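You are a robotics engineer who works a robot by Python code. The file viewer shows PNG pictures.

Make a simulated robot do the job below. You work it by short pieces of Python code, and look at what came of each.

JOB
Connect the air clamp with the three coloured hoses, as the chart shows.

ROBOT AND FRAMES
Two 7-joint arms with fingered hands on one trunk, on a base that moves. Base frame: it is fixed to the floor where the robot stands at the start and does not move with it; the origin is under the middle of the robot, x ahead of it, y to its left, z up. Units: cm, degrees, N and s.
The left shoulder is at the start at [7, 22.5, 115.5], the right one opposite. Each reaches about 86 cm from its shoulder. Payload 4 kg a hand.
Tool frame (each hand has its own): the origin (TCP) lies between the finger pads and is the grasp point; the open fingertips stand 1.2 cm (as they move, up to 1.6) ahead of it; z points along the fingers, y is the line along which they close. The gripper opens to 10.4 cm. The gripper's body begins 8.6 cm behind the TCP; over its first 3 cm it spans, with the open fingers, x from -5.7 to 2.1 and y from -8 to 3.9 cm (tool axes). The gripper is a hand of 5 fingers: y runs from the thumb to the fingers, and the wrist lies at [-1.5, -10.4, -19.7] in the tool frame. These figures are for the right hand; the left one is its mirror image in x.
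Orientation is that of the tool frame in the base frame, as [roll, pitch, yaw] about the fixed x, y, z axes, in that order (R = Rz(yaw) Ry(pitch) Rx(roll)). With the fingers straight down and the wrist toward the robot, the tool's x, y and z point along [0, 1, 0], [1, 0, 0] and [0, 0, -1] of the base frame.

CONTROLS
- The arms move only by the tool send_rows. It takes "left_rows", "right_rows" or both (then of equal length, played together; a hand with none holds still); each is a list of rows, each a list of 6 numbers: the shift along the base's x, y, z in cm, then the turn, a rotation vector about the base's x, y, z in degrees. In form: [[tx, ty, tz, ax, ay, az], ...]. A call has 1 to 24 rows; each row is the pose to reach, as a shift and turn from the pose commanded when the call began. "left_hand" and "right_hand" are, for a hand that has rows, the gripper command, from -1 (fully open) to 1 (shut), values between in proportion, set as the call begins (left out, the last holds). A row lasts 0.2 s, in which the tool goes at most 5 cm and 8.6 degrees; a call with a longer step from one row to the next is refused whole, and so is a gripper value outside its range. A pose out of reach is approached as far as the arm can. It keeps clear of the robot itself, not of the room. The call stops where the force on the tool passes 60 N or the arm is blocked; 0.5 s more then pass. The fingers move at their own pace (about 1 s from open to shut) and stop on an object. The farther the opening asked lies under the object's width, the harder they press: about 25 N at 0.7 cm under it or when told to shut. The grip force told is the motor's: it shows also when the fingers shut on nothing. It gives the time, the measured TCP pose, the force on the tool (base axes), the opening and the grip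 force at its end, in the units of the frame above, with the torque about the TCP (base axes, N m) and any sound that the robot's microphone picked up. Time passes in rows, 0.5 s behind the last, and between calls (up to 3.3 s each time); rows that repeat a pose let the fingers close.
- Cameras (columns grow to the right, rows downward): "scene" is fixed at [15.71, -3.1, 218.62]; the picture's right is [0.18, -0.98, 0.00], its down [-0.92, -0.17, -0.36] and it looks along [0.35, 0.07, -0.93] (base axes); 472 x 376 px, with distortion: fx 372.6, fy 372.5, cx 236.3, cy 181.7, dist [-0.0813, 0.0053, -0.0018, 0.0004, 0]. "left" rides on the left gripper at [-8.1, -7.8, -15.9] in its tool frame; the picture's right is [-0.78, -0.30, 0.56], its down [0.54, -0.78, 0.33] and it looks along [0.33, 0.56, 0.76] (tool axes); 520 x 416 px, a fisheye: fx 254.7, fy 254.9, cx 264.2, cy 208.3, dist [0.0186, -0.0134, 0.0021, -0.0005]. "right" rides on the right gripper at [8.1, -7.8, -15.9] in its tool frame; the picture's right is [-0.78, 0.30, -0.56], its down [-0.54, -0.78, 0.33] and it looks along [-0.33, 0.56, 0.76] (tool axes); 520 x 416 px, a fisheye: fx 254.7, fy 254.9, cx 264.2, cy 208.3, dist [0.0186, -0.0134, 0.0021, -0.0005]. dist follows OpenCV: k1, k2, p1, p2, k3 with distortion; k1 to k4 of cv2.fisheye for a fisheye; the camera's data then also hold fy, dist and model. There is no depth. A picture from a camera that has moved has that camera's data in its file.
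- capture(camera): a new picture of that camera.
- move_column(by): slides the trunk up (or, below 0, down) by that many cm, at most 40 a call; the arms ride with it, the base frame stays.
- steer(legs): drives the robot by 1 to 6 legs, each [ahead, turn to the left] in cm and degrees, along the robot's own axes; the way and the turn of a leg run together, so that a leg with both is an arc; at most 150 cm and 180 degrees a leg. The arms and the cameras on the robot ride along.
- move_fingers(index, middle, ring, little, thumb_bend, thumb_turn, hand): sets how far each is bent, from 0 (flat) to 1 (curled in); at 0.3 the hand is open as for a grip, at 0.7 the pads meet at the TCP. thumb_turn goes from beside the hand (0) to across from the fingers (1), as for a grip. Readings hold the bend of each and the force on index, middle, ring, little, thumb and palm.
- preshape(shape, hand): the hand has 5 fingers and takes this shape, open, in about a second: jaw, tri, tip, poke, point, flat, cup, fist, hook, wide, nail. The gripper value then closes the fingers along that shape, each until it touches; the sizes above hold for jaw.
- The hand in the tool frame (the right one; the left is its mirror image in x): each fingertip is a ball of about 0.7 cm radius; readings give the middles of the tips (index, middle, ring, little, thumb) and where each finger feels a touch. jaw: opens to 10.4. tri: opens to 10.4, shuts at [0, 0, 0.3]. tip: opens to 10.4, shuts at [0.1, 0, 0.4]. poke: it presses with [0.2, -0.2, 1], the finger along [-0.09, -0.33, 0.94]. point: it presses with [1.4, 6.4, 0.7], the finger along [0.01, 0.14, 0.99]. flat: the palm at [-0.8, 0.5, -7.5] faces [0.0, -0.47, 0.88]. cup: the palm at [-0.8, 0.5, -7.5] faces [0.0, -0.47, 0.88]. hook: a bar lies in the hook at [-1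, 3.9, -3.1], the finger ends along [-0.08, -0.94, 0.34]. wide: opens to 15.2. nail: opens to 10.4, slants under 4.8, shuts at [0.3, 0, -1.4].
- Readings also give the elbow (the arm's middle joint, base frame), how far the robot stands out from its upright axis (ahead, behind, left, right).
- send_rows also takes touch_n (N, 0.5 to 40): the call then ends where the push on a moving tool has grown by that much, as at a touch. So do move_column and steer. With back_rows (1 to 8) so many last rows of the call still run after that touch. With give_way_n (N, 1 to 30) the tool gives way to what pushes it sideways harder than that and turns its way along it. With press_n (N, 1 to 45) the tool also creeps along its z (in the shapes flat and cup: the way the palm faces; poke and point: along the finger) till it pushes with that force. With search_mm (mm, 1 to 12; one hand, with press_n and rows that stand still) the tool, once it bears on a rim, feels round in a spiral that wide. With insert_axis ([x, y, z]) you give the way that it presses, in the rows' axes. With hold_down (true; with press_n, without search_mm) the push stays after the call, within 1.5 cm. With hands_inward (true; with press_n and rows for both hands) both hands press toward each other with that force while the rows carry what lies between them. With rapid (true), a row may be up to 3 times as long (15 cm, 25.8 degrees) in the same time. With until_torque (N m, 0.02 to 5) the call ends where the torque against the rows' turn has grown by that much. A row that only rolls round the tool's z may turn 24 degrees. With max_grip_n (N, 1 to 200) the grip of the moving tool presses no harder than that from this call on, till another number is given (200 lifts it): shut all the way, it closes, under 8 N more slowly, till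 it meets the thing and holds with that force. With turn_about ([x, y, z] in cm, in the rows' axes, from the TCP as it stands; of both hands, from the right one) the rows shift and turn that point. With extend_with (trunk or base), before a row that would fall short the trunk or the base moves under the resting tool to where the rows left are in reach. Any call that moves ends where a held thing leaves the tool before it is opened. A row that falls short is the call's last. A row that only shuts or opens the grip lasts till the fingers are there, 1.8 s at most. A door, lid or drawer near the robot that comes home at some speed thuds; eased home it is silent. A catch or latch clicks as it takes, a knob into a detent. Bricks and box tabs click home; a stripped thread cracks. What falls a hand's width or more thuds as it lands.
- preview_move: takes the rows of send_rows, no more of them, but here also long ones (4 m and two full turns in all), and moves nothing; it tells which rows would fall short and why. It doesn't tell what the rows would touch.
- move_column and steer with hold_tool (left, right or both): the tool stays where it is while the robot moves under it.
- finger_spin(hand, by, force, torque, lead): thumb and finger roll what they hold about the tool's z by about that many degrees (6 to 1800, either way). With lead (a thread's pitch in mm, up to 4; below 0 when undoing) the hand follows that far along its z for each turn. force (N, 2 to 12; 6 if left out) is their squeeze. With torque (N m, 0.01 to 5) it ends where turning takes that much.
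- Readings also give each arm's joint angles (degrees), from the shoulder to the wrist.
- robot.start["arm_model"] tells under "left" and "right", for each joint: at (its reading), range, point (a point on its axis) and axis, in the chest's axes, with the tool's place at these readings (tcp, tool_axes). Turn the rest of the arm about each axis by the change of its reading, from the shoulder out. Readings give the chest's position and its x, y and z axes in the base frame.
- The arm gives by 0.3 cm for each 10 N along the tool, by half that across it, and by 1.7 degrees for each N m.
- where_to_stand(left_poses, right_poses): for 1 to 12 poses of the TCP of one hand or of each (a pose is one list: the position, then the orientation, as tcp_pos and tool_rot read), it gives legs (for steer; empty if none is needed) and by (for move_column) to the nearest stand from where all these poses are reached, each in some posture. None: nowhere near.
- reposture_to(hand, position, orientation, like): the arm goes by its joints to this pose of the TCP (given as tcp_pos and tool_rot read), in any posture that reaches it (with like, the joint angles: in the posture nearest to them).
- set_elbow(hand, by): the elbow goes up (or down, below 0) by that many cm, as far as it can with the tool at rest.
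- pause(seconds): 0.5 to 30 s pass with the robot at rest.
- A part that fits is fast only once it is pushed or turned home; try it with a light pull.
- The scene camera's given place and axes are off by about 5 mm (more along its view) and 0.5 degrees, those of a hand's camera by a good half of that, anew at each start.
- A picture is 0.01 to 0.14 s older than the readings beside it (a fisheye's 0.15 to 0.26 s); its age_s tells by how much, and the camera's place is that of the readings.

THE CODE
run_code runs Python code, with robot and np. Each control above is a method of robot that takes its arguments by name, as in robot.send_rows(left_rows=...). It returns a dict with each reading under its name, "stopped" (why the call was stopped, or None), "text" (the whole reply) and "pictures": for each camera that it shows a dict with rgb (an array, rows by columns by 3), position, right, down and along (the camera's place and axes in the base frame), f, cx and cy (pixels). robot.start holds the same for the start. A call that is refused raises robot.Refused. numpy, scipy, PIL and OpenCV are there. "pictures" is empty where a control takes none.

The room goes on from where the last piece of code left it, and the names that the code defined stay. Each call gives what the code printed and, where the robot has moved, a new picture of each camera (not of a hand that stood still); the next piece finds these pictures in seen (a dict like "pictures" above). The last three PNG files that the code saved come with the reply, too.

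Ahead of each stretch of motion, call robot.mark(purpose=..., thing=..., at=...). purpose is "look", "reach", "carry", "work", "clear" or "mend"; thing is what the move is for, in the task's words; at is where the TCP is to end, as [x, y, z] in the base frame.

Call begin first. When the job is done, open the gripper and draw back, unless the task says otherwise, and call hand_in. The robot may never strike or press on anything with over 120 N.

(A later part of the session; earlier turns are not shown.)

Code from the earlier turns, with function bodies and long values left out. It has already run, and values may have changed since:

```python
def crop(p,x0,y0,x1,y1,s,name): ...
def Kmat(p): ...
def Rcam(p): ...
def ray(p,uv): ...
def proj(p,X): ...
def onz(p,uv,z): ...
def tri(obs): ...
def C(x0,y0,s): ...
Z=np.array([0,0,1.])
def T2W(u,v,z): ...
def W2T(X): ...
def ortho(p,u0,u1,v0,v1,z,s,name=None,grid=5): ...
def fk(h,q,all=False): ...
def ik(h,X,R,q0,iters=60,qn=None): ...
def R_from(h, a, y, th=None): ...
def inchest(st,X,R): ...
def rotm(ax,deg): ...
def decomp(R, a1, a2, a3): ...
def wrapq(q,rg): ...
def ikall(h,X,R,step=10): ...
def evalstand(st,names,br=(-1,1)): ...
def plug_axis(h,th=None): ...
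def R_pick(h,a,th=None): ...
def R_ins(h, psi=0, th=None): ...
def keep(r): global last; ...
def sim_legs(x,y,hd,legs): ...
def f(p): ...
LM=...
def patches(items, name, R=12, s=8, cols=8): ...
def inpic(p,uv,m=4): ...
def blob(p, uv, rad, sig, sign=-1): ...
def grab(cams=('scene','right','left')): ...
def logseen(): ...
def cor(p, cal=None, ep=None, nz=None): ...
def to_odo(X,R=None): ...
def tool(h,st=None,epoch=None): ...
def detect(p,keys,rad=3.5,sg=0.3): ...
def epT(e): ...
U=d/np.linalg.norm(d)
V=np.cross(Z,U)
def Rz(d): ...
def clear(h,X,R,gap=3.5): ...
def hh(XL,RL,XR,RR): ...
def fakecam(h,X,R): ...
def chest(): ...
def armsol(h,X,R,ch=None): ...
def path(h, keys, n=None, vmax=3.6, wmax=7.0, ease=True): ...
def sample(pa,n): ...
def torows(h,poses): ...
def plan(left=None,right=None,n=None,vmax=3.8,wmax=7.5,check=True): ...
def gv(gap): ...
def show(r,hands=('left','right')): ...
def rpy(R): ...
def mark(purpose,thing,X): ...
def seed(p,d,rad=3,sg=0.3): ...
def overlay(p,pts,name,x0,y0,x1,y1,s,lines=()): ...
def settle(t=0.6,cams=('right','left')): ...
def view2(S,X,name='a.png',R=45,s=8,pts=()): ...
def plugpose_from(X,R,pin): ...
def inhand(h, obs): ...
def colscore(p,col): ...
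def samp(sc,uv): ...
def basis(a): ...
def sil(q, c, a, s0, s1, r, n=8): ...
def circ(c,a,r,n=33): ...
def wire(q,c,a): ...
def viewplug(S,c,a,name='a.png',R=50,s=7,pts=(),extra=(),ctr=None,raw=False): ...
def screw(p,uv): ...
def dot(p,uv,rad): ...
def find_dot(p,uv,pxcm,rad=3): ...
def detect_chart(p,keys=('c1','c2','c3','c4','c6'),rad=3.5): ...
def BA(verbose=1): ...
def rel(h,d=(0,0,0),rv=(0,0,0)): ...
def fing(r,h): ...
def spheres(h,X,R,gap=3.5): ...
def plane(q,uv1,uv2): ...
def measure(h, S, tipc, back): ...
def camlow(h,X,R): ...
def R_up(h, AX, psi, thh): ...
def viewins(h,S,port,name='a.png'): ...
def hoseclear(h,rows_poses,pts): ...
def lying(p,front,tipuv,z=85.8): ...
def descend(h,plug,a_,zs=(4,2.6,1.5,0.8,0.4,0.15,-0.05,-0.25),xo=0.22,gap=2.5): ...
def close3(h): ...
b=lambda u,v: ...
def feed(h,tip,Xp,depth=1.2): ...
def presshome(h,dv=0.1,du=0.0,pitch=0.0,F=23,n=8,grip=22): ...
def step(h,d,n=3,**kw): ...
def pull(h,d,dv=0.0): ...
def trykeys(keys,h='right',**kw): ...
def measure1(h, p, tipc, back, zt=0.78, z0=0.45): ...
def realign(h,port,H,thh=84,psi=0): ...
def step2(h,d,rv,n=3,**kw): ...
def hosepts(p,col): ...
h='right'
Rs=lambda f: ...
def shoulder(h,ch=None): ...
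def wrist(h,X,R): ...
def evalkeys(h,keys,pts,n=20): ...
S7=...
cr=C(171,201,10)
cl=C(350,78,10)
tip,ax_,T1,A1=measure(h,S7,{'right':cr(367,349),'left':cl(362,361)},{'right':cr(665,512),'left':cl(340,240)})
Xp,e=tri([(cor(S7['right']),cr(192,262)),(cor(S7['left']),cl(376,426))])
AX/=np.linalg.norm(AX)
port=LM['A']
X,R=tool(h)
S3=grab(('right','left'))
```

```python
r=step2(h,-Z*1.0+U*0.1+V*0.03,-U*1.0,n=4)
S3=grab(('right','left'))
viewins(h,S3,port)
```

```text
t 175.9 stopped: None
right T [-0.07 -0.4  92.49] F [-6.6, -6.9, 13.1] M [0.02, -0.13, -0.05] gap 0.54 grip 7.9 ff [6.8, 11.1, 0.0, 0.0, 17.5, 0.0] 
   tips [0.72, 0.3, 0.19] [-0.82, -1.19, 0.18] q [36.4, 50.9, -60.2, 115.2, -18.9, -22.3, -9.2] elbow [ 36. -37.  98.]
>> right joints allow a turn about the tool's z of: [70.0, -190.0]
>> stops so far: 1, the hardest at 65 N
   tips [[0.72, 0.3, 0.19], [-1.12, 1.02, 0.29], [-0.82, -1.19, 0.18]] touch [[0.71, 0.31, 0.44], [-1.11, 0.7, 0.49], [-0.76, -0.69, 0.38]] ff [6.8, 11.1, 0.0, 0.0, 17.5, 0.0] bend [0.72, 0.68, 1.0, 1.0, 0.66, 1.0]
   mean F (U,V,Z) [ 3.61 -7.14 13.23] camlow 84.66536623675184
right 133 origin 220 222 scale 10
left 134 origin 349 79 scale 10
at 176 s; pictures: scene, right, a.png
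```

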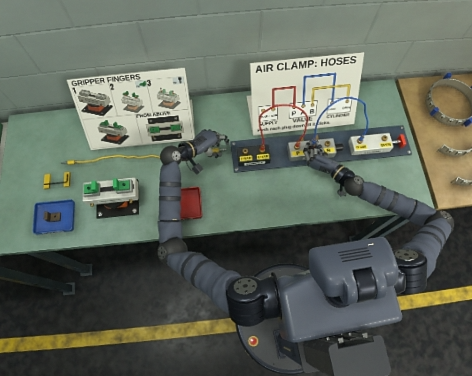

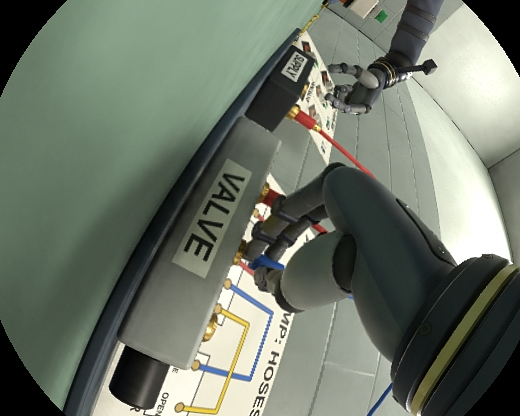

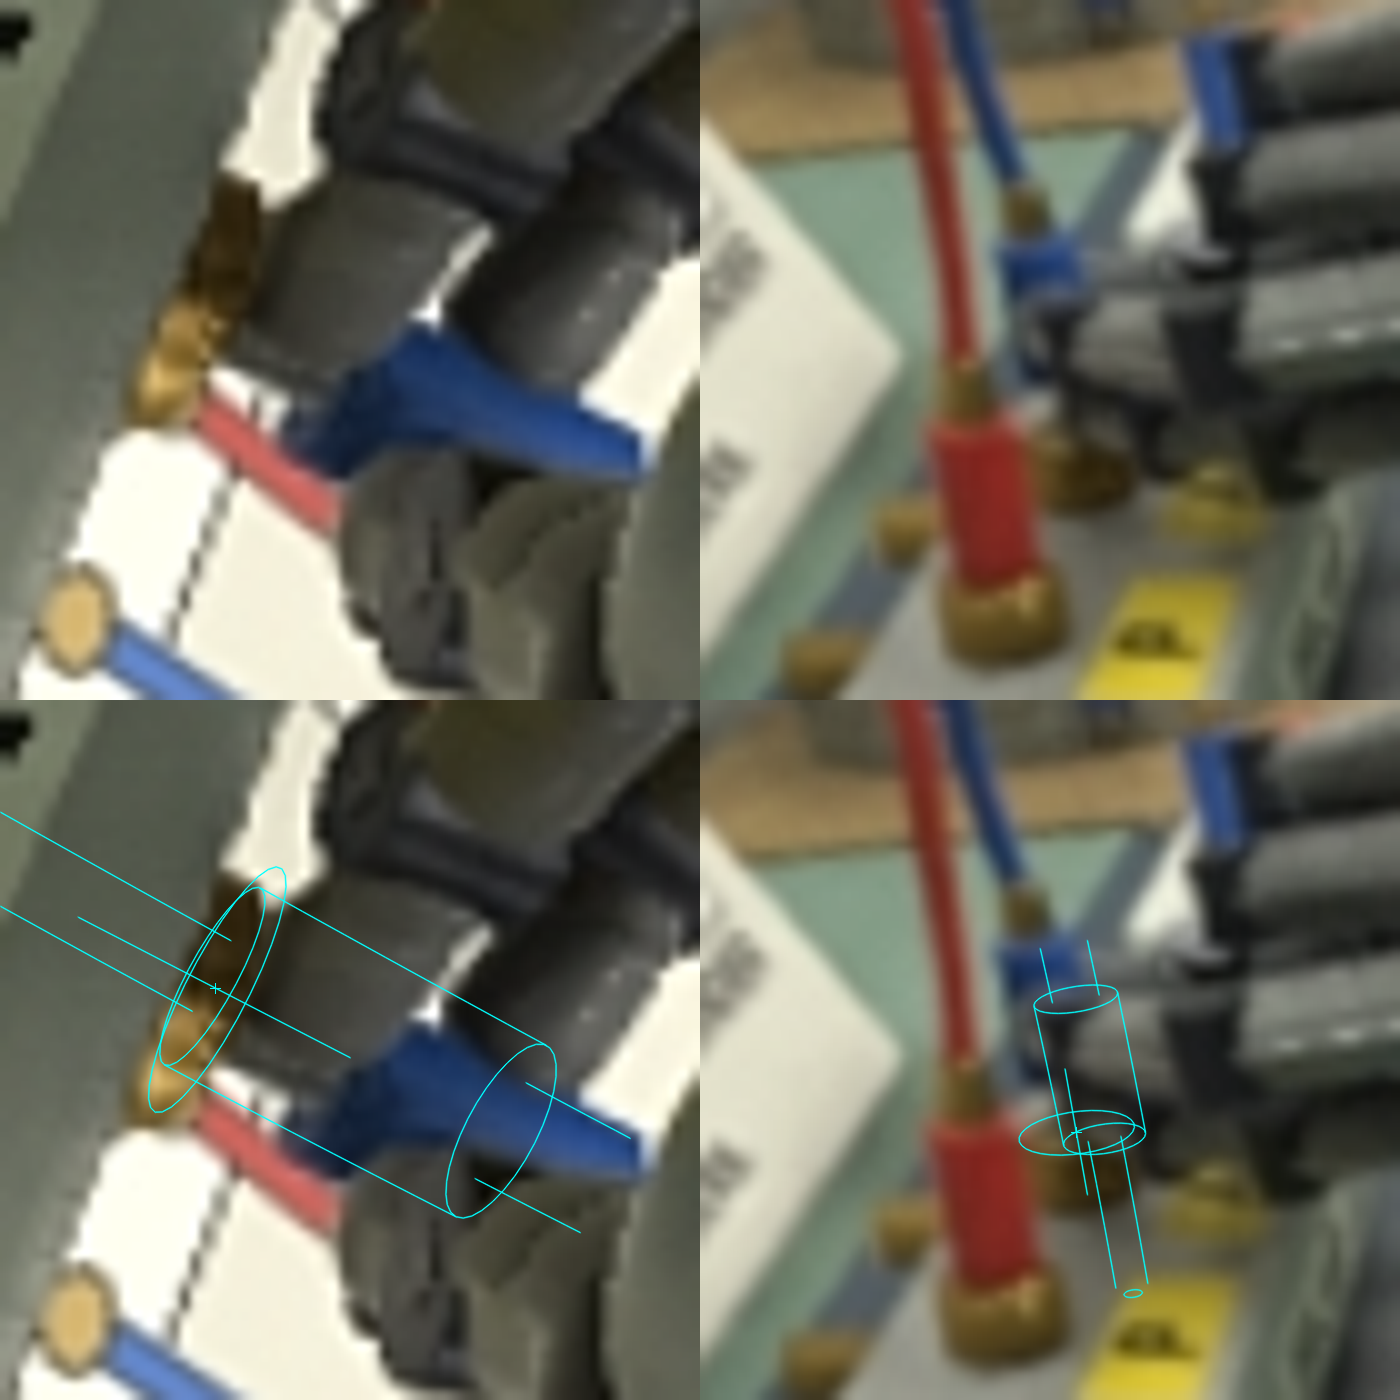

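```python
X,R=tool(h)
Rn=R_up(h,np.array([1,0,0.1]),0,82.5); Xn=port+Z*2.3-Rn@np.array([1.0,-0.08,0.27])
mark('mend','blue hose plug in port A: grip by its shoulder',Xn)
r=keep(robot.send_rows(right_rows=[[0]*6],right_hand=gv(2.5))); show(r,[h])
X,R=tool(h); print(W2T(Xn),W2T(X))
r=keep(robot.send_rows(right_rows=torows(h,[((X+Xn)/2+Z*0.2,R),(Xn,Rn),(Xn,Rn)]))); show(r,[h]); fing(r,h)
S3=grab(('right','left'))
viewplug(S3,port+Z*2.3,-Z,R=35,s=10,raw=True,ctr=port+Z*2.0,pts=[port])
X,R=tool(h); print('body in tool',R.T@(port+Z*2.3-X))
```

```text
t 178.7 stopped: None
right T [-0.09 -0.42 92.65] F [1.3, 0.3, 0.1] M [0.01, 0.0, -0.01] gap 2.35 grip 0.0 ff [0.0, 0.1, 0.1, 0.1, 0.1, 0.0] 
   tips [0.88, 1.95, 0.46] [0.03, -2.07, 0.38] q [35.8, 51.2, -59.7, 116.0, -19.6, -22.5, -9.2] elbow [ 36. -37.  98.]
>> right joints allow a turn about the tool's z of: [70.0, -190.0]
>> stops so far: 1, the hardest at 65 N
[ 0.02  0.31 94.57] [-0.09 -0.42 92.65]
t 179.6 stopped: None
right T [ 0.08  0.68 93.55] F [-0.4, -0.6, 0.0] M [-0.01, 0.01, 0.03] gap 2.37 grip 0.1 ff [0.0, 0.1, 0.0, 0.1, 0.0, 0.0] 
   tips [0.91, 1.98, 0.35] [0.03, -2.07, 0.38] q [41.6, 52.0, -63.0, 115.2, -13.4, -23.3, -10.8] elbow [ 36. -35.  99.]
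>> right joints allow a turn about the tool's z of: [70.0, -200.0]
>> stops so far: 1, the hardest at 65 N
   tips [[0.91, 1.98, 0.35], [-0.84, 1.84, 0.38], [0.03, -2.07, 0.38]] touch [] ff [0.0, 0.1, 0.0, 0.1, 0.0, 0.0] bend [0.6, 0.61, 0.95, 0.96, 0.61, 1.0]
right 135 origin 219 219 scale 10
left 136 origin 349 74 scale 10
body in tool [ 0.04 -0.02 -0.23]
at 180 s; pictures: scene, right, a.png
```

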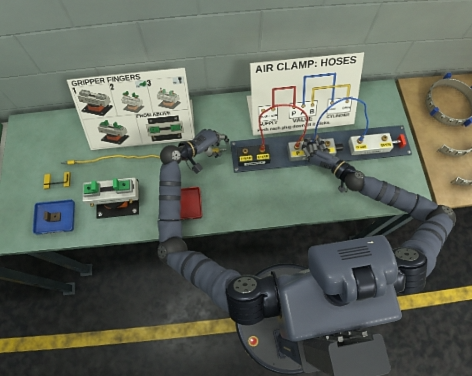

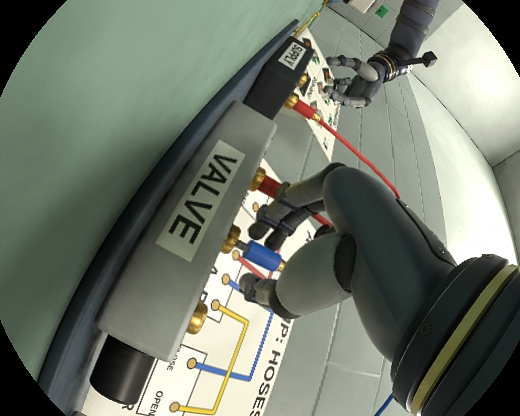

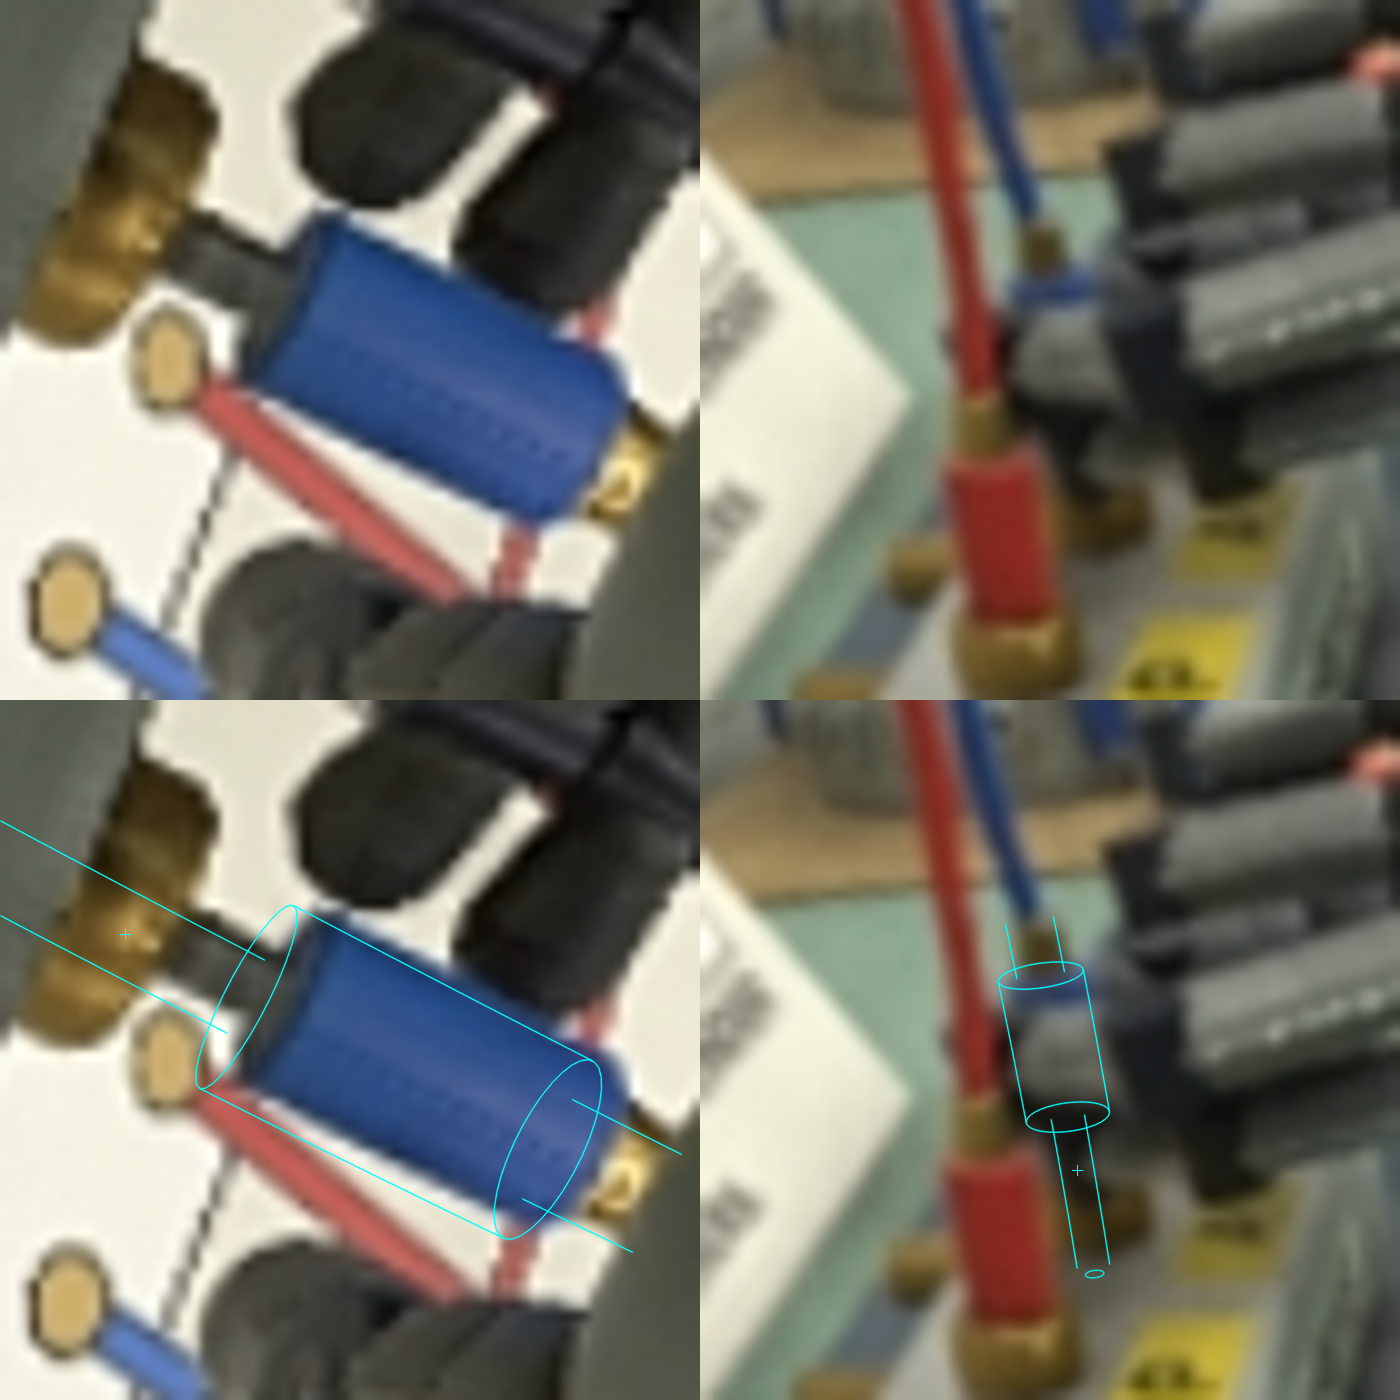

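```python
keep(robot.pause(seconds=0.5)); X,R=tool(h); print(W2T(X))
r=keep(robot.send_rows(right_rows=torows(h,[((X+Xn)/2,Rn),(Xn,Rn),(Xn,Rn)]))); show(r,[h]); fing(r,h)
S3=settle(0.5)
viewplug(S3,port+Z*2.3,-Z,R=35,s=10,raw=True,ctr=port+Z*2.0,pts=[port])
X,R=tool(h); print('body in tool',R.T@(port+Z*2.3-X),np.degrees(np.arccos(-R[2,2])))
```

```text
[ 0.07  0.68 93.53]
t 181.1 stopped: None
right T [-0.09  0.55 94.44] F [-0.2, 0.0, -0.6] M [0.01, 0.0, 0.01] gap 2.37 grip 0.1 ff [0.0, 0.1, 0.0, 0.0, 0.1, 0.0] 
   tips [0.91, 1.98, 0.35] [0.03, -2.07, 0.38] q [40.9, 52.0, -62.0, 116.6, -14.4, -24.5, -10.6] elbow [ 36. -35.  99.]
>> right joints allow a turn about the tool's z of: [70.0, -190.0]
>> stops so far: 1, the hardest at 65 N
   tips [[0.91, 1.98, 0.35], [-0.84, 1.84, 0.38], [0.03, -2.07, 0.38]] touch [] ff [0.0, 0.1, 0.0, 0.0, 0.1, 0.0] bend [0.6, 0.61, 0.95, 0.96, 0.61, 1.0]
right 137 origin 209 213 scale 10
left 138 origin 349 74 scale 10
body in tool [ 0.9  -0.18  0.02] 82.2014463892995
at 182 s; pictures: scene, right, a.png
```

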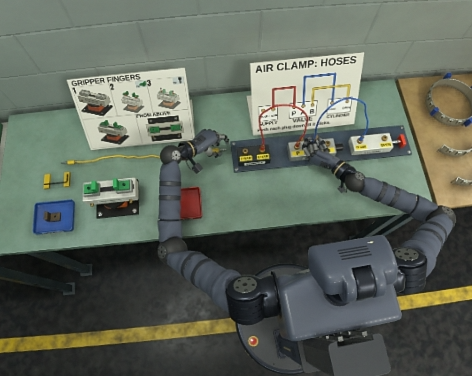

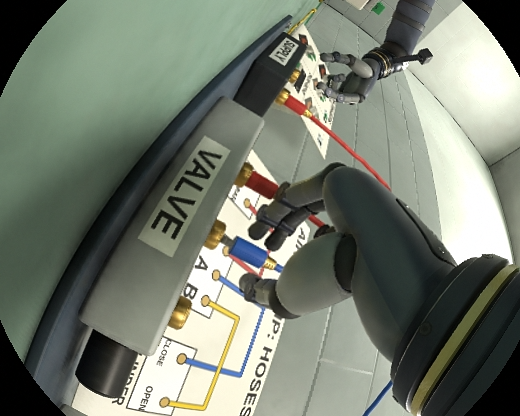

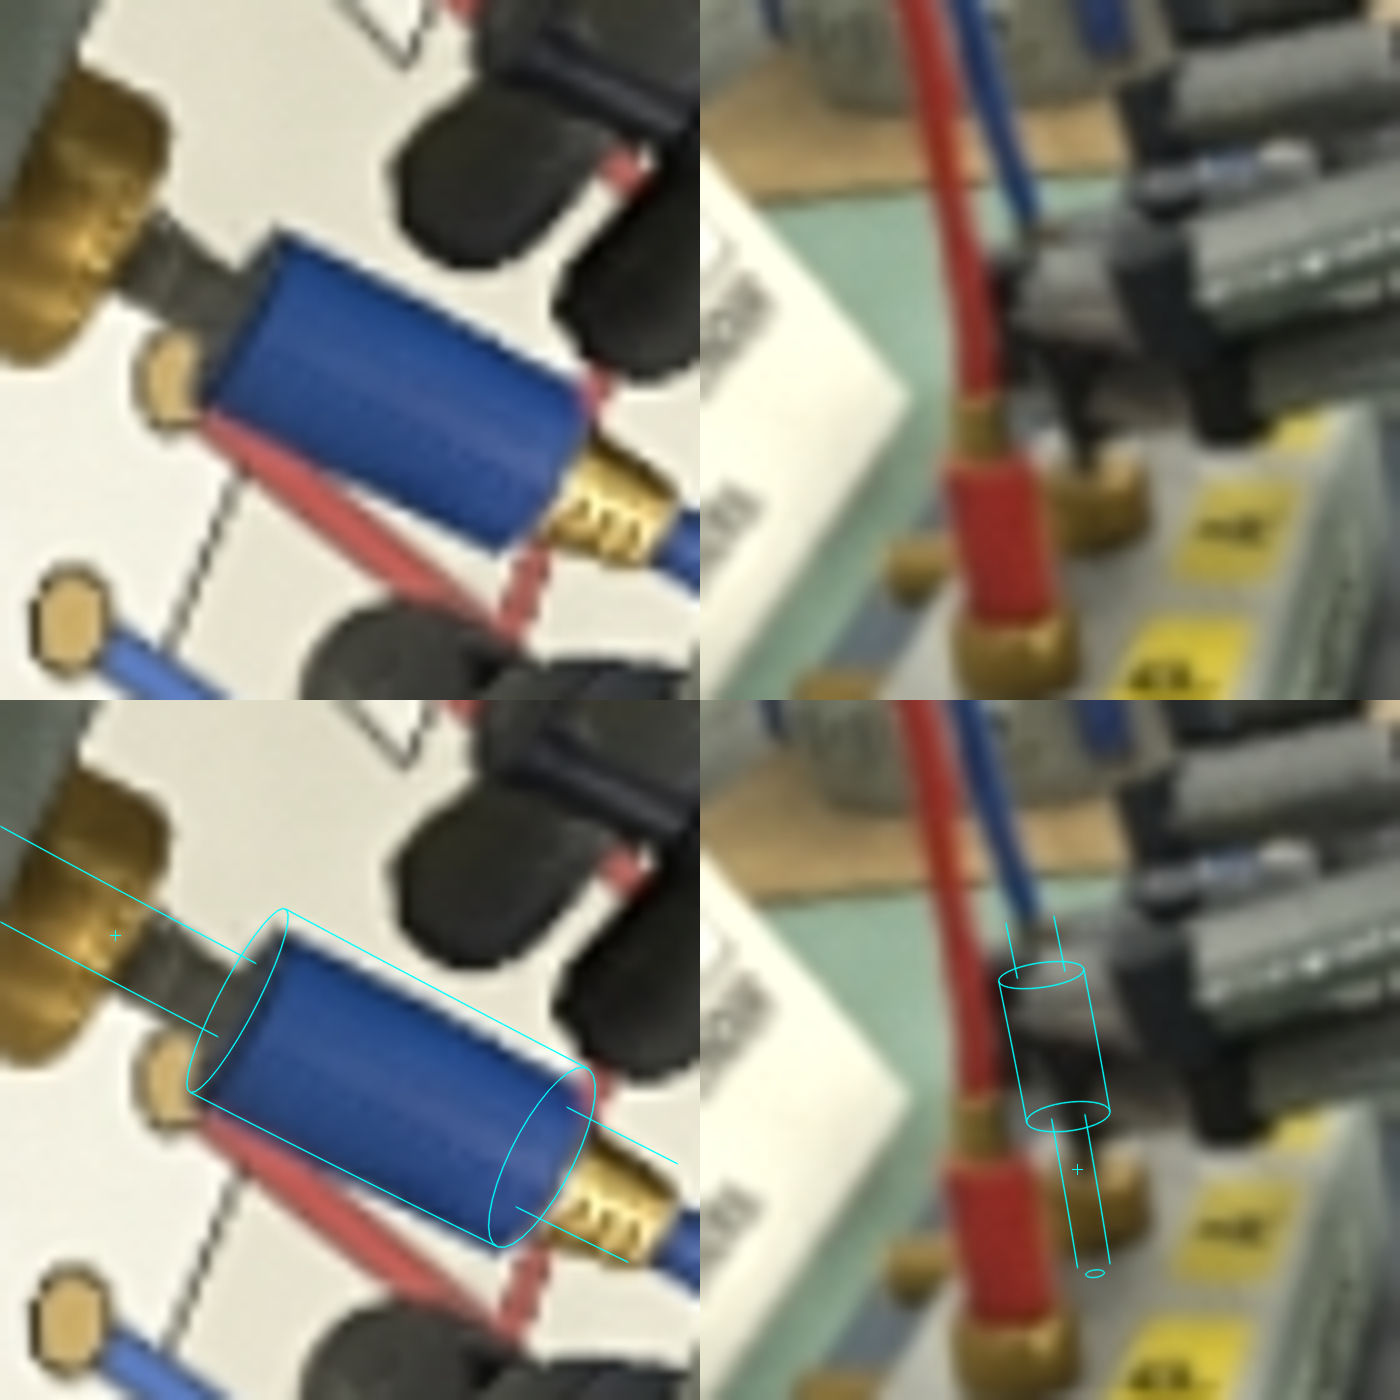

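```python
d=Z*0.15+U*0.15-V*0.2
r=keep(robot.send_rows(right_rows=[rel(h,d)]*4,right_hand=1,max_grip_n=14)); show(r,[h]); fing(r,h)
X,R=tool(h); print('body in tool',R.T@(port+Z*2.3-X))
tips=np.array(r['right_fingertips'])
if tips[1][1]<tips[0][1]+0.02:
    mark('work','blue hose plug into port A',X-Z*1.8)
    r=step2(h,-Z*1.3,U*0,right_hand=1,max_grip_n=200)
S3=grab(('right','left'))
viewplug(S3,port+Z*2.3,-Z,R=35,s=10,raw=True,ctr=port+Z*2.0,pts=[port])
```

```text
t 182.9 stopped: None
right T [ 0.13  0.34 94.66] F [-0.6, -0.6, -1.0] M [0.02, 0.06, 0.0] gap 0.72 grip 14.1 ff [8.2, 5.6, 0.0, 0.0, 14.5, 0.1] 
   tips [0.96, 1.32, 0.35] [0.04, -1.1, 0.26] q [40.8, 52.3, -61.9, 117.0, -14.3, -24.6, -10.5] elbow [ 37. -36.  99.]
>> right joints allow a turn about the tool's z of: [70.0, -190.0]
>> stops so far: 1, the hardest at 65 N
   tips [[0.96, 1.32, 0.35], [-0.88, 0.94, 0.3], [0.04, -1.1, 0.26]] touch [[0.85, 0.79, 0.38], [-0.75, 0.55, 0.19], [0.0, -0.59, 0.3]] ff [8.2, 5.6, 0.0, 0.0, 14.5, 0.1] bend [0.65, 0.68, 0.97, 0.98, 0.68, 1.0]
body in tool [1.09 0.02 0.25]
t 184.1 stopped: None
right T [ 0.05  0.23 94.44] F [0.9, 0.6, 16.6] M [0.17, 0.04, -0.02] gap 0.48 grip 25.0 ff [14.7, 13.1, 0.0, 0.0, 26.3, 0.0] 
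   tips [0.99, 1.32, 0.37] [-0.24, -1.12, 0.24] q [38.5, 51.5, -60.1, 116.3, -17.0, -23.3, -9.8] elbow [ 37. -36.  99.]
>> right joints allow a turn about the tool's z of: [70.0, -190.0]
>> stops so far: 1, the hardest at 65 N
   tips [[0.99, 1.32, 0.37], [-0.89, 1.0, 0.44], [-0.24, -1.12, 0.24]] touch [[1.15, 0.78, 0.34], [-0.68, 0.63, 0.29], [-0.1, -0.65, 0.29]] ff [14.7, 13.1, 0.0, 0.0, 26.3, 0.0] bend [0.66, 0.68, 1.0, 1.0, 0.68, 1.0]
   mean F (U,V,Z) [-0.28  1.47 16.24] camlow 86.2619223086219
right 139 origin 210 215 scale 10
left 140 origin 349 74 scale 10
at 184 s; pictures: scene, right, a.png
```

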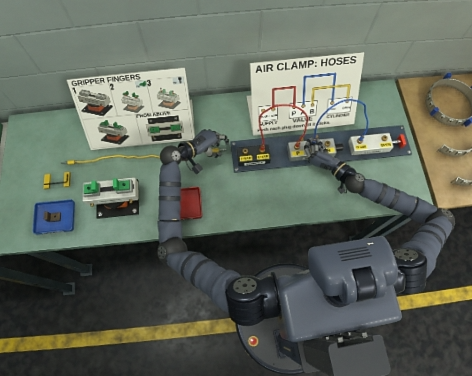

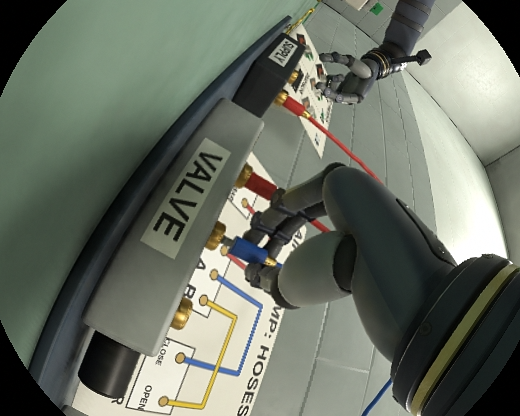

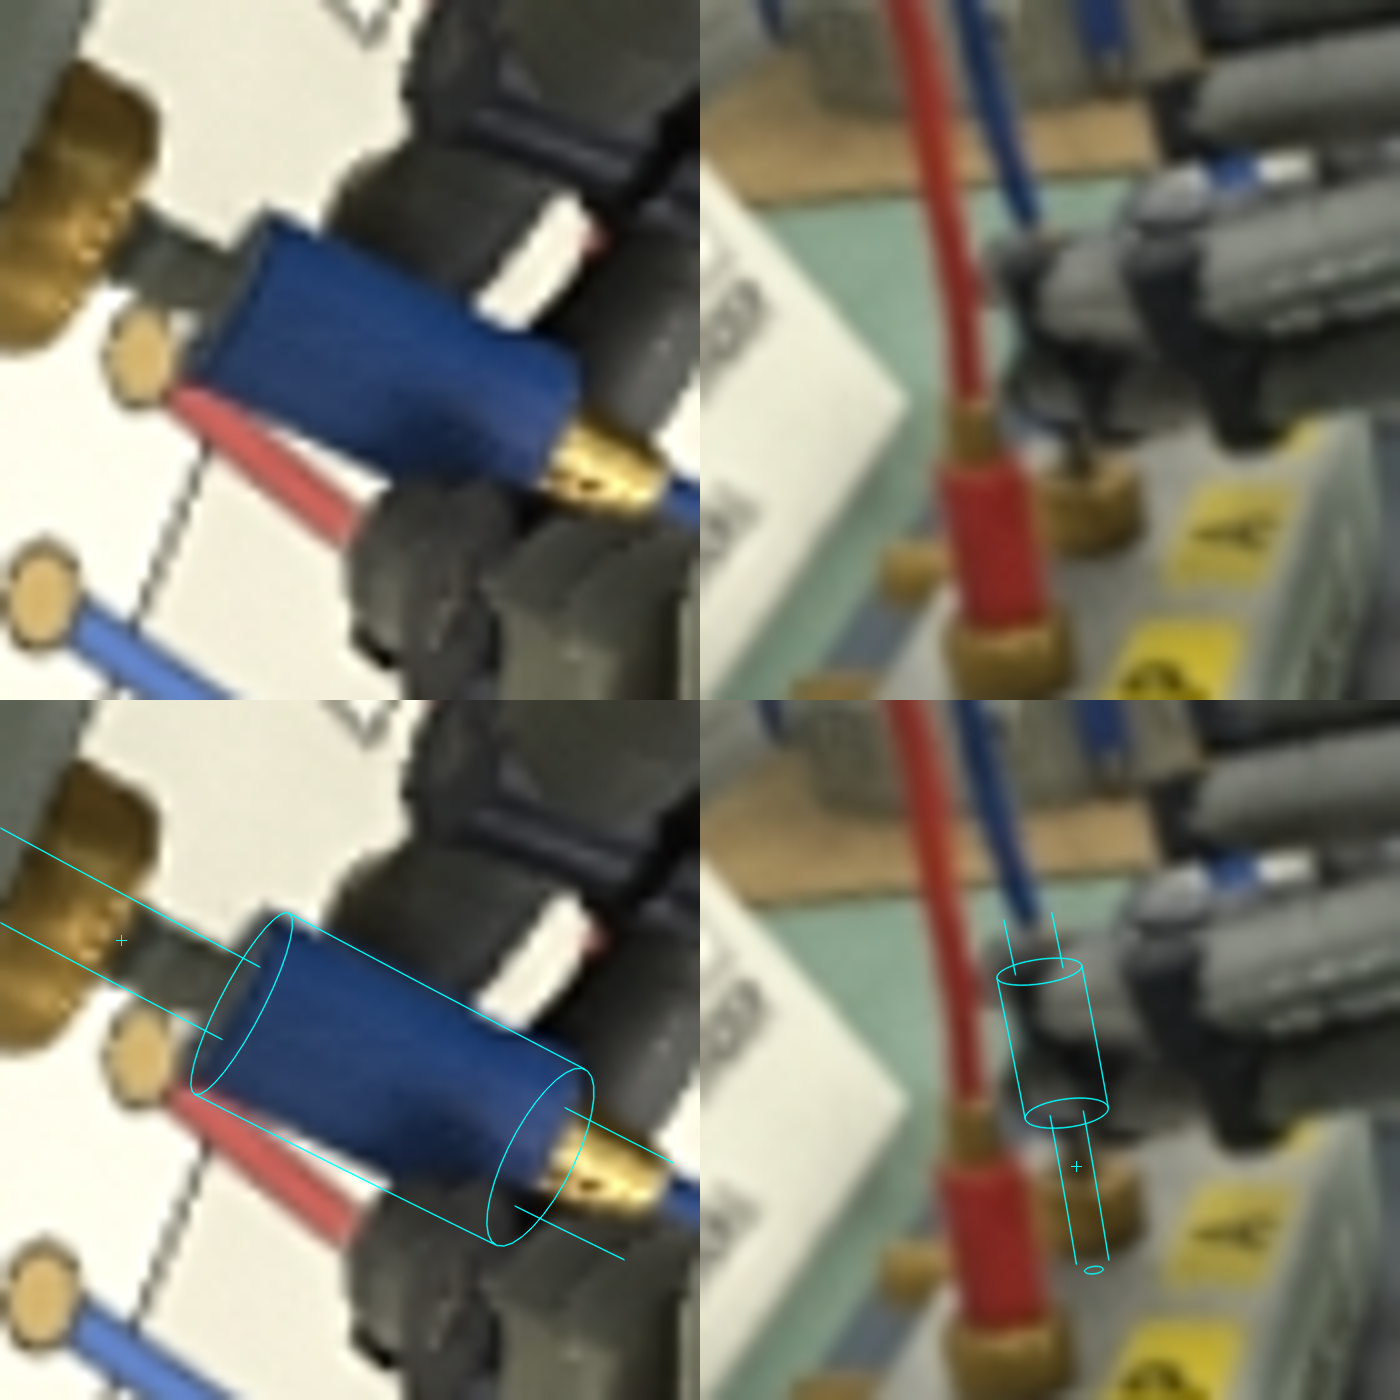

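```python
r=step2(h,-Z*1.45+V*0.05,U*0,n=6)
S3=grab(('right','left'))
viewplug(S3,port+Z*1.3,-Z,R=35,s=10,raw=True,ctr=port+Z*2.0,pts=[port])
```

```text
t 185.8 stopped: None
right T [ 0.08  0.37 93.38] F [-1.1, 0.7, 20.5] M [0.22, 0.04, -0.02] gap 0.5 grip 25.0 ff [15.3, 15.5, 0.0, 0.1, 26.6, 0.0] 
   tips [0.99, 1.32, 0.37] [-0.24, -1.12, 0.24] q [36.1, 50.6, -58.6, 114.9, -19.6, -21.7, -9.1] elbow [ 36. -37.  98.]
>> right joints allow a turn about the tool's z of: [70.0, -190.0]
>> heard: snap
>> stops so far: 1, the hardest at 65 N
   tips [[0.99, 1.32, 0.37], [-0.89, 1.0, 0.44], [-0.24, -1.12, 0.24]] touch [[1.05, 0.81, 0.38], [-0.68, 0.55, 0.29], [-0.23, -0.61, 0.31]] ff [15.3, 15.5, 0.0, 0.1, 26.6, 0.0] bend [0.66, 0.68, 1.0, 1.0, 0.68, 1.0]
   mean F (U,V,Z) [-1.85 -0.17 19.94] camlow 85.08152499481223
right 141 origin 223 222 scale 10
left 142 origin 349 74 scale 10
at 186 s; pictures: scene, right, a.png
```

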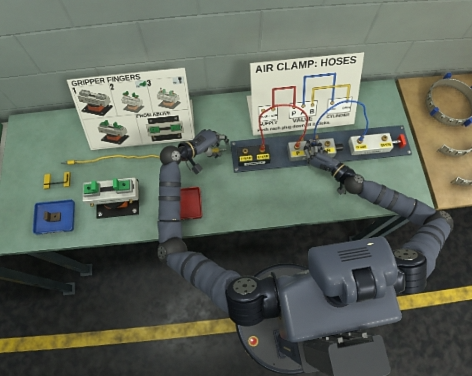

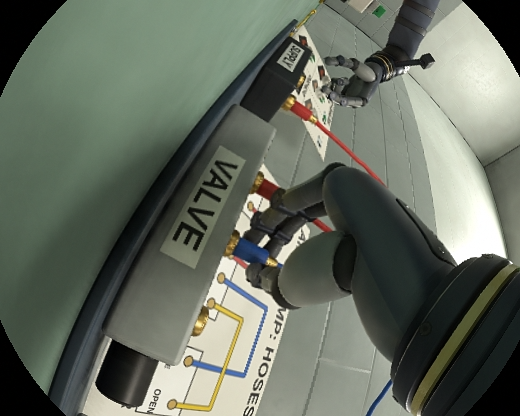

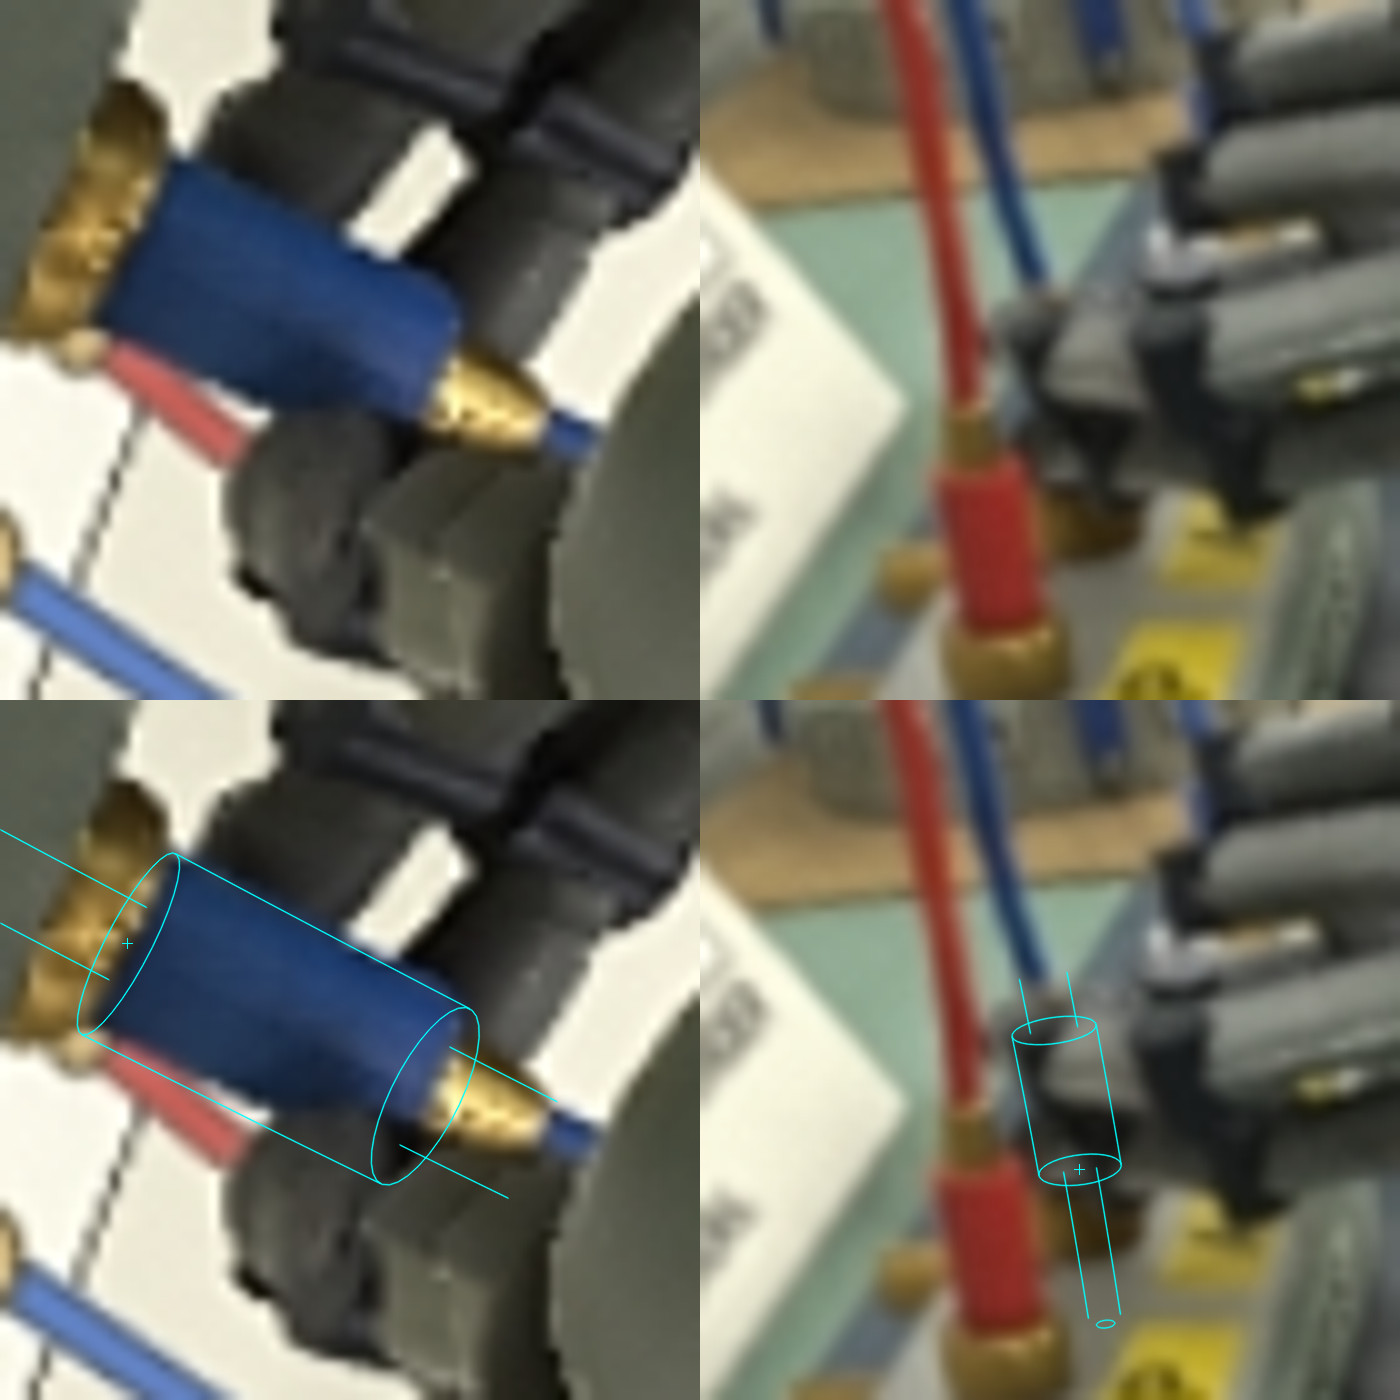

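```python
X,R=tool(h); mark('work','blue hose plug in port A: light pull',X+Z*0.6)
r=pull(h,2.35,-0.05)
S3=grab(('right','left','scene'))
viewplug({k:S3[k] for k in('right','left')},port+Z*1.3,-Z,R=35,s=10,raw=False,ctr=port+Z*2.0,pts=[port])
crop(S3['scene'],30,40,430,260,3,'b.png')
```

```text
t 187.3 stopped: None
right T [ 0.32  0.29 94.24] F [-1.0, 0.3, -6.8] M [0.02, 0.05, 0.01] gap 0.5 grip 24.8 ff [14.1, 9.6, 0.0, 0.0, 24.3, 0.0] 
   tips [1.17, 1.28, 0.47] [0.25, -1.03, 0.24] q [40.0, 52.2, -61.5, 116.7, -14.7, -24.2, -10.7] elbow [ 37. -36.  99.]
>> right joints allow a turn about the tool's z of: [70.0, -190.0]
>> stops so far: 1, the hardest at 65 N
   tips [[1.17, 1.28, 0.47], [-0.73, 0.97, 0.35], [0.25, -1.03, 0.24]] touch [[1.17, 0.95, 0.44], [-0.62, 0.67, 0.32], [0.19, -0.59, 0.24]] ff [14.1, 9.6, 0.0, 0.0, 24.3, 0.0] bend [0.64, 0.68, 1.0, 1.0, 0.68, 1.0]
   mean F (U,V,Z) [-0.97 -0.89 -6.62]
right 143 origin 215 214 scale 10
left 144 origin 350 74 scale 10
at 187 s; pictures: scene, right, left, a.png, b.png
```

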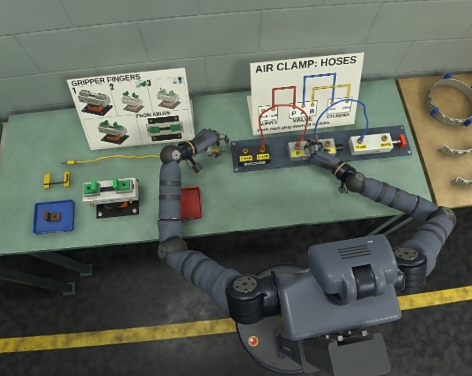

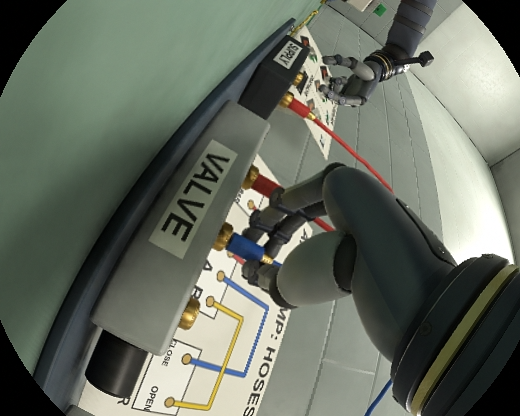

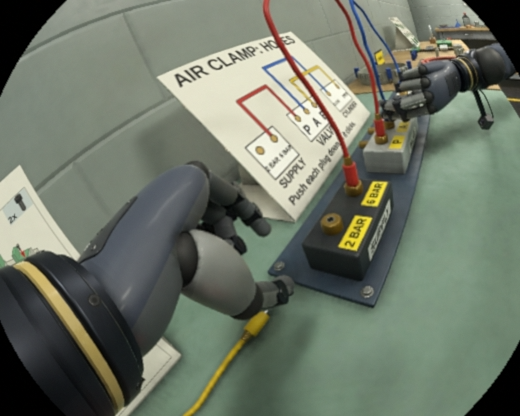

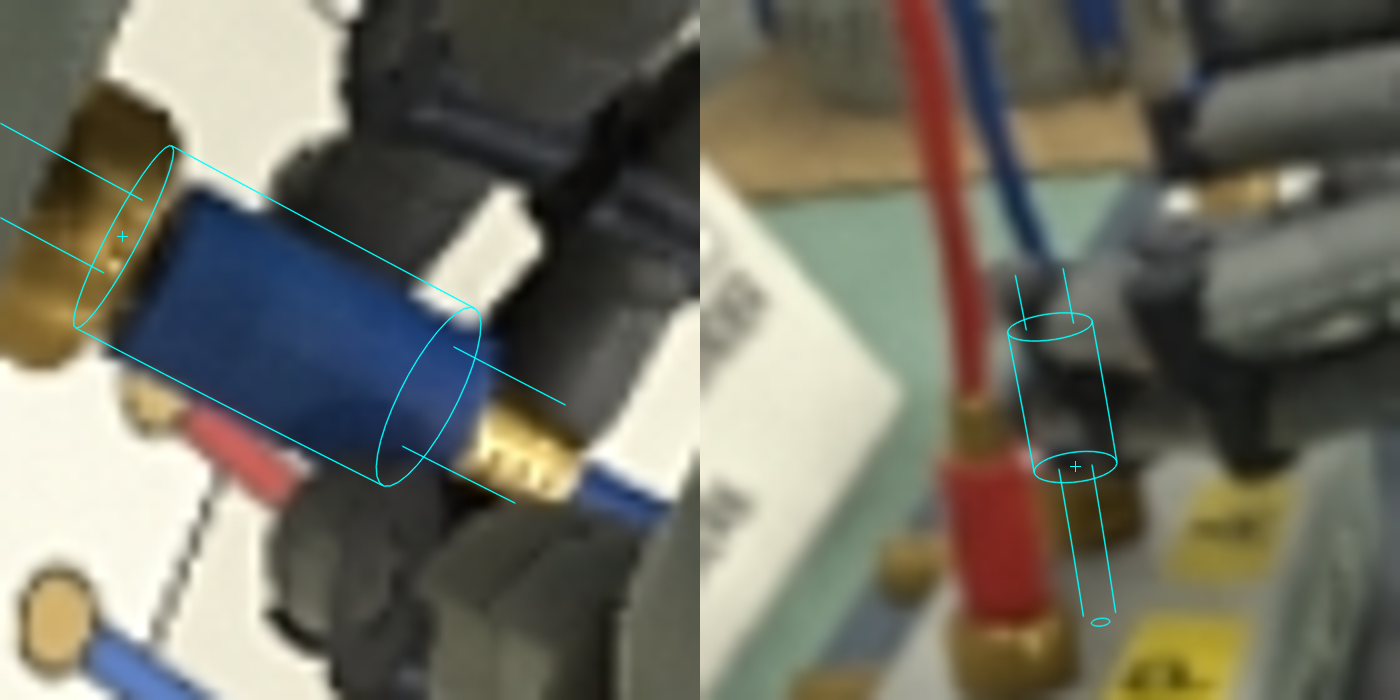

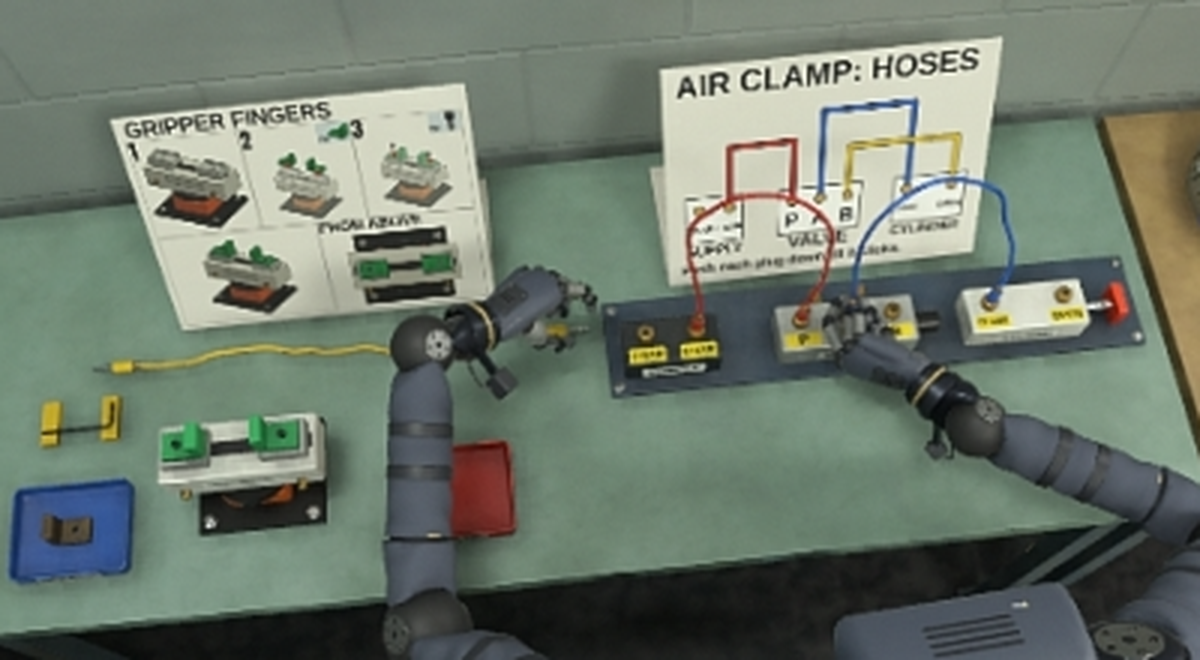

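```python
print([l for l in r['text'].split('\n') if l.startswith(('stands','robot x','trunk','chest'))])
c,Rb=chest()
TL=np.array([-4.5,-0.25,0.8]); AL=np.array([-1,0,0.08]); AL/=np.linalg.norm(AL)
for turn in (0,-10,-15,-20,-25,-30):
    ch=(c,rotm(Z,turn)@Rb)
    print('turn',turn)
    for psi in (0,15,30):
        Ri=R_ins('left',psi,83); Xi=LM['open']-Z*1.5-Ri@TL
        print('  L open psi',psi,armsol('left',Xi,Ri,ch))
    Rg=R_pick('right',-U*0.95-V*0.3,85); print('  R pick',armsol('right',T2W(-18,-10,86.3),Rg,ch))
    Ri=R_ins('right',0,83); print('  R B',armsol('right',LM['B']+Z*3,Ri,ch))
```

```text
['trunk travel left (down, up): [-64.6, 29.4]', 'robot x, y, heading: [23.13, -29.21, 21.3]', 'stands out: [68.6, 27.0, 50.6, 55.1]', 'chest position: [23.14, -28.97, 115.09]', 'chest axes: [[0.9327, 0.3607, -0.0015], [-0.3607, 0.9327, 0.0002], [0.0015, 0.0004, 1.0]]']
turn 0
  L open psi 0 None
  L open psi 15 None
  L open psi 30 None
  R pick (38, array([  85.,   18., -101.,  105.,   45.,  -69.,   87.]), array([ 20., -19., 112.]), array([-12., -19., 106.]))
  R B (28, array([  85.,   62., -117.,  116.,  -55.,  -32.,   49.]), array([ 41., -34., 113.]), array([ 17., -19.,  98.]))
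turn -10
  L open psi 0 None
  L open psi 15 (3, array([ 68., -19., -92.,  50., -25., -25.,  14.]), array([-16., -23., 103.]), array([ 14., -16.,  98.]))
  L open psi 30 (9, array([ 69., -14., -90.,  50., -58.,  -6.,  43.]), array([-19., -22., 103.]), array([ 10., -11.,  98.]))
  R pick (29, array([ 72.,   6., -87.,  96.,  40., -74.,  71.]), array([ 20., -24., 105.]), array([-12., -19., 106.]))
  R B (35, array([  74.,   49., -101.,  108.,  -50.,  -22.,   41.]), array([ 41., -37., 109.]), array([ 17., -19.,  98.]))
turn -15
  L open psi 0 (2, array([ 68., -21., -92.,  49., -20., -46.,  12.]), array([-12., -23., 103.]), array([ 19., -19.,  98.]))
  L open psi 15 (11, array([ 69., -11., -92.,  58., -23., -30.,  13.]), array([-16., -20., 103.]), array([ 14., -16.,  98.]))
  L open psi 30 (17, array([ 70.,  -6., -90.,  58., -37., -10.,  24.]), array([-20., -19., 103.]), array([ 10., -11.,  98.]))
  R pick (23, array([ 73.,   0., -89.,  91.,  42., -71.,  69.]), array([ 19., -26., 105.]), array([-12., -19., 106.]))
  R B (40, array([  76.,   42., -103.,  104.,  -52.,  -21.,   44.]), array([ 40., -38., 109.]), array([ 17., -19.,  98.]))
turn -20
  L open psi 0 (9, array([ 69., -13., -93.,  57., -19., -51.,  11.]), array([-12., -20., 103.]), array([ 19., -19.,  98.]))
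  L open psi 15 (18, array([ 70.,  -4., -92.,  65., -21., -35.,  12.]), array([-17., -18., 103.]), array([ 14., -16.,  98.]))
  L open psi 30 (24, array([ 70.,   2., -90.,  65., -31., -14.,  19.]), array([-20., -17., 103.]), array([ 10., -11.,  98.]))
  R pick (17, array([ 75.,  -6., -91.,  87.,  44., -68.,  66.]), array([ 19., -27., 106.]), array([-12., -19., 106.]))
  R B (44, array([ 69.,  36., -92.,  99., -44., -13.,  30.]), array([ 40., -40., 105.]), array([ 17., -19.,  98.]))
turn -25
  L open psi 0 (17, array([ 70.,  -6., -93.,  64., -17., -56.,  11.]), array([-12., -18., 103.]), array([ 19., -19.,  98.]))
  L open psi 15 (26, array([ 70.,   3., -92.,  72., -20., -39.,  12.]), array([-17., -16., 103.]), array([ 14., -16.,  98.]))
  L open psi 30 (32, array([ 70.,  10., -90.,  72., -28., -18.,  16.]), array([-21., -14., 103.]), array([ 10., -11.,  98.]))
  R pick (11, array([ 76., -12., -93.,  82.,  46., -65.,  64.]), array([ 18., -29., 107.]), array([-12., -19., 106.]))
  R B (49, array([ 71.,  29., -94.,  94., -50., -11.,  37.]), array([ 39., -41., 105.]), array([ 17., -19.,  98.]))
turn -30
  L open psi 0 (24, array([ 70.,   1., -93.,  71., -17., -60.,  12.]), array([-12., -16., 103.]), array([ 19., -19.,  98.]))
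  L open psi 15 (33, array([ 70.,  10., -92.,  78., -20., -43.,  12.]), array([-17., -13., 104.]), array([ 14., -16.,  98.]))
  L open psi 30 (40, array([ 69.,  17., -89.,  78., -26., -22.,  15.]), array([-21., -13., 103.]), array([ 10., -11.,  98.]))
  R pick (5, array([ 71., -18., -89.,  77.,  44., -66.,  56.]), array([ 17., -32., 105.]), array([-12., -19., 106.]))
  R B (44, array([ 65.,  21., -86.,  89., -19.,  -4.,  -0.]), array([ 37., -43., 101.]), array([ 17., -19.,  98.]))
at 187 s; pictures: none, as the robot has not moved
```

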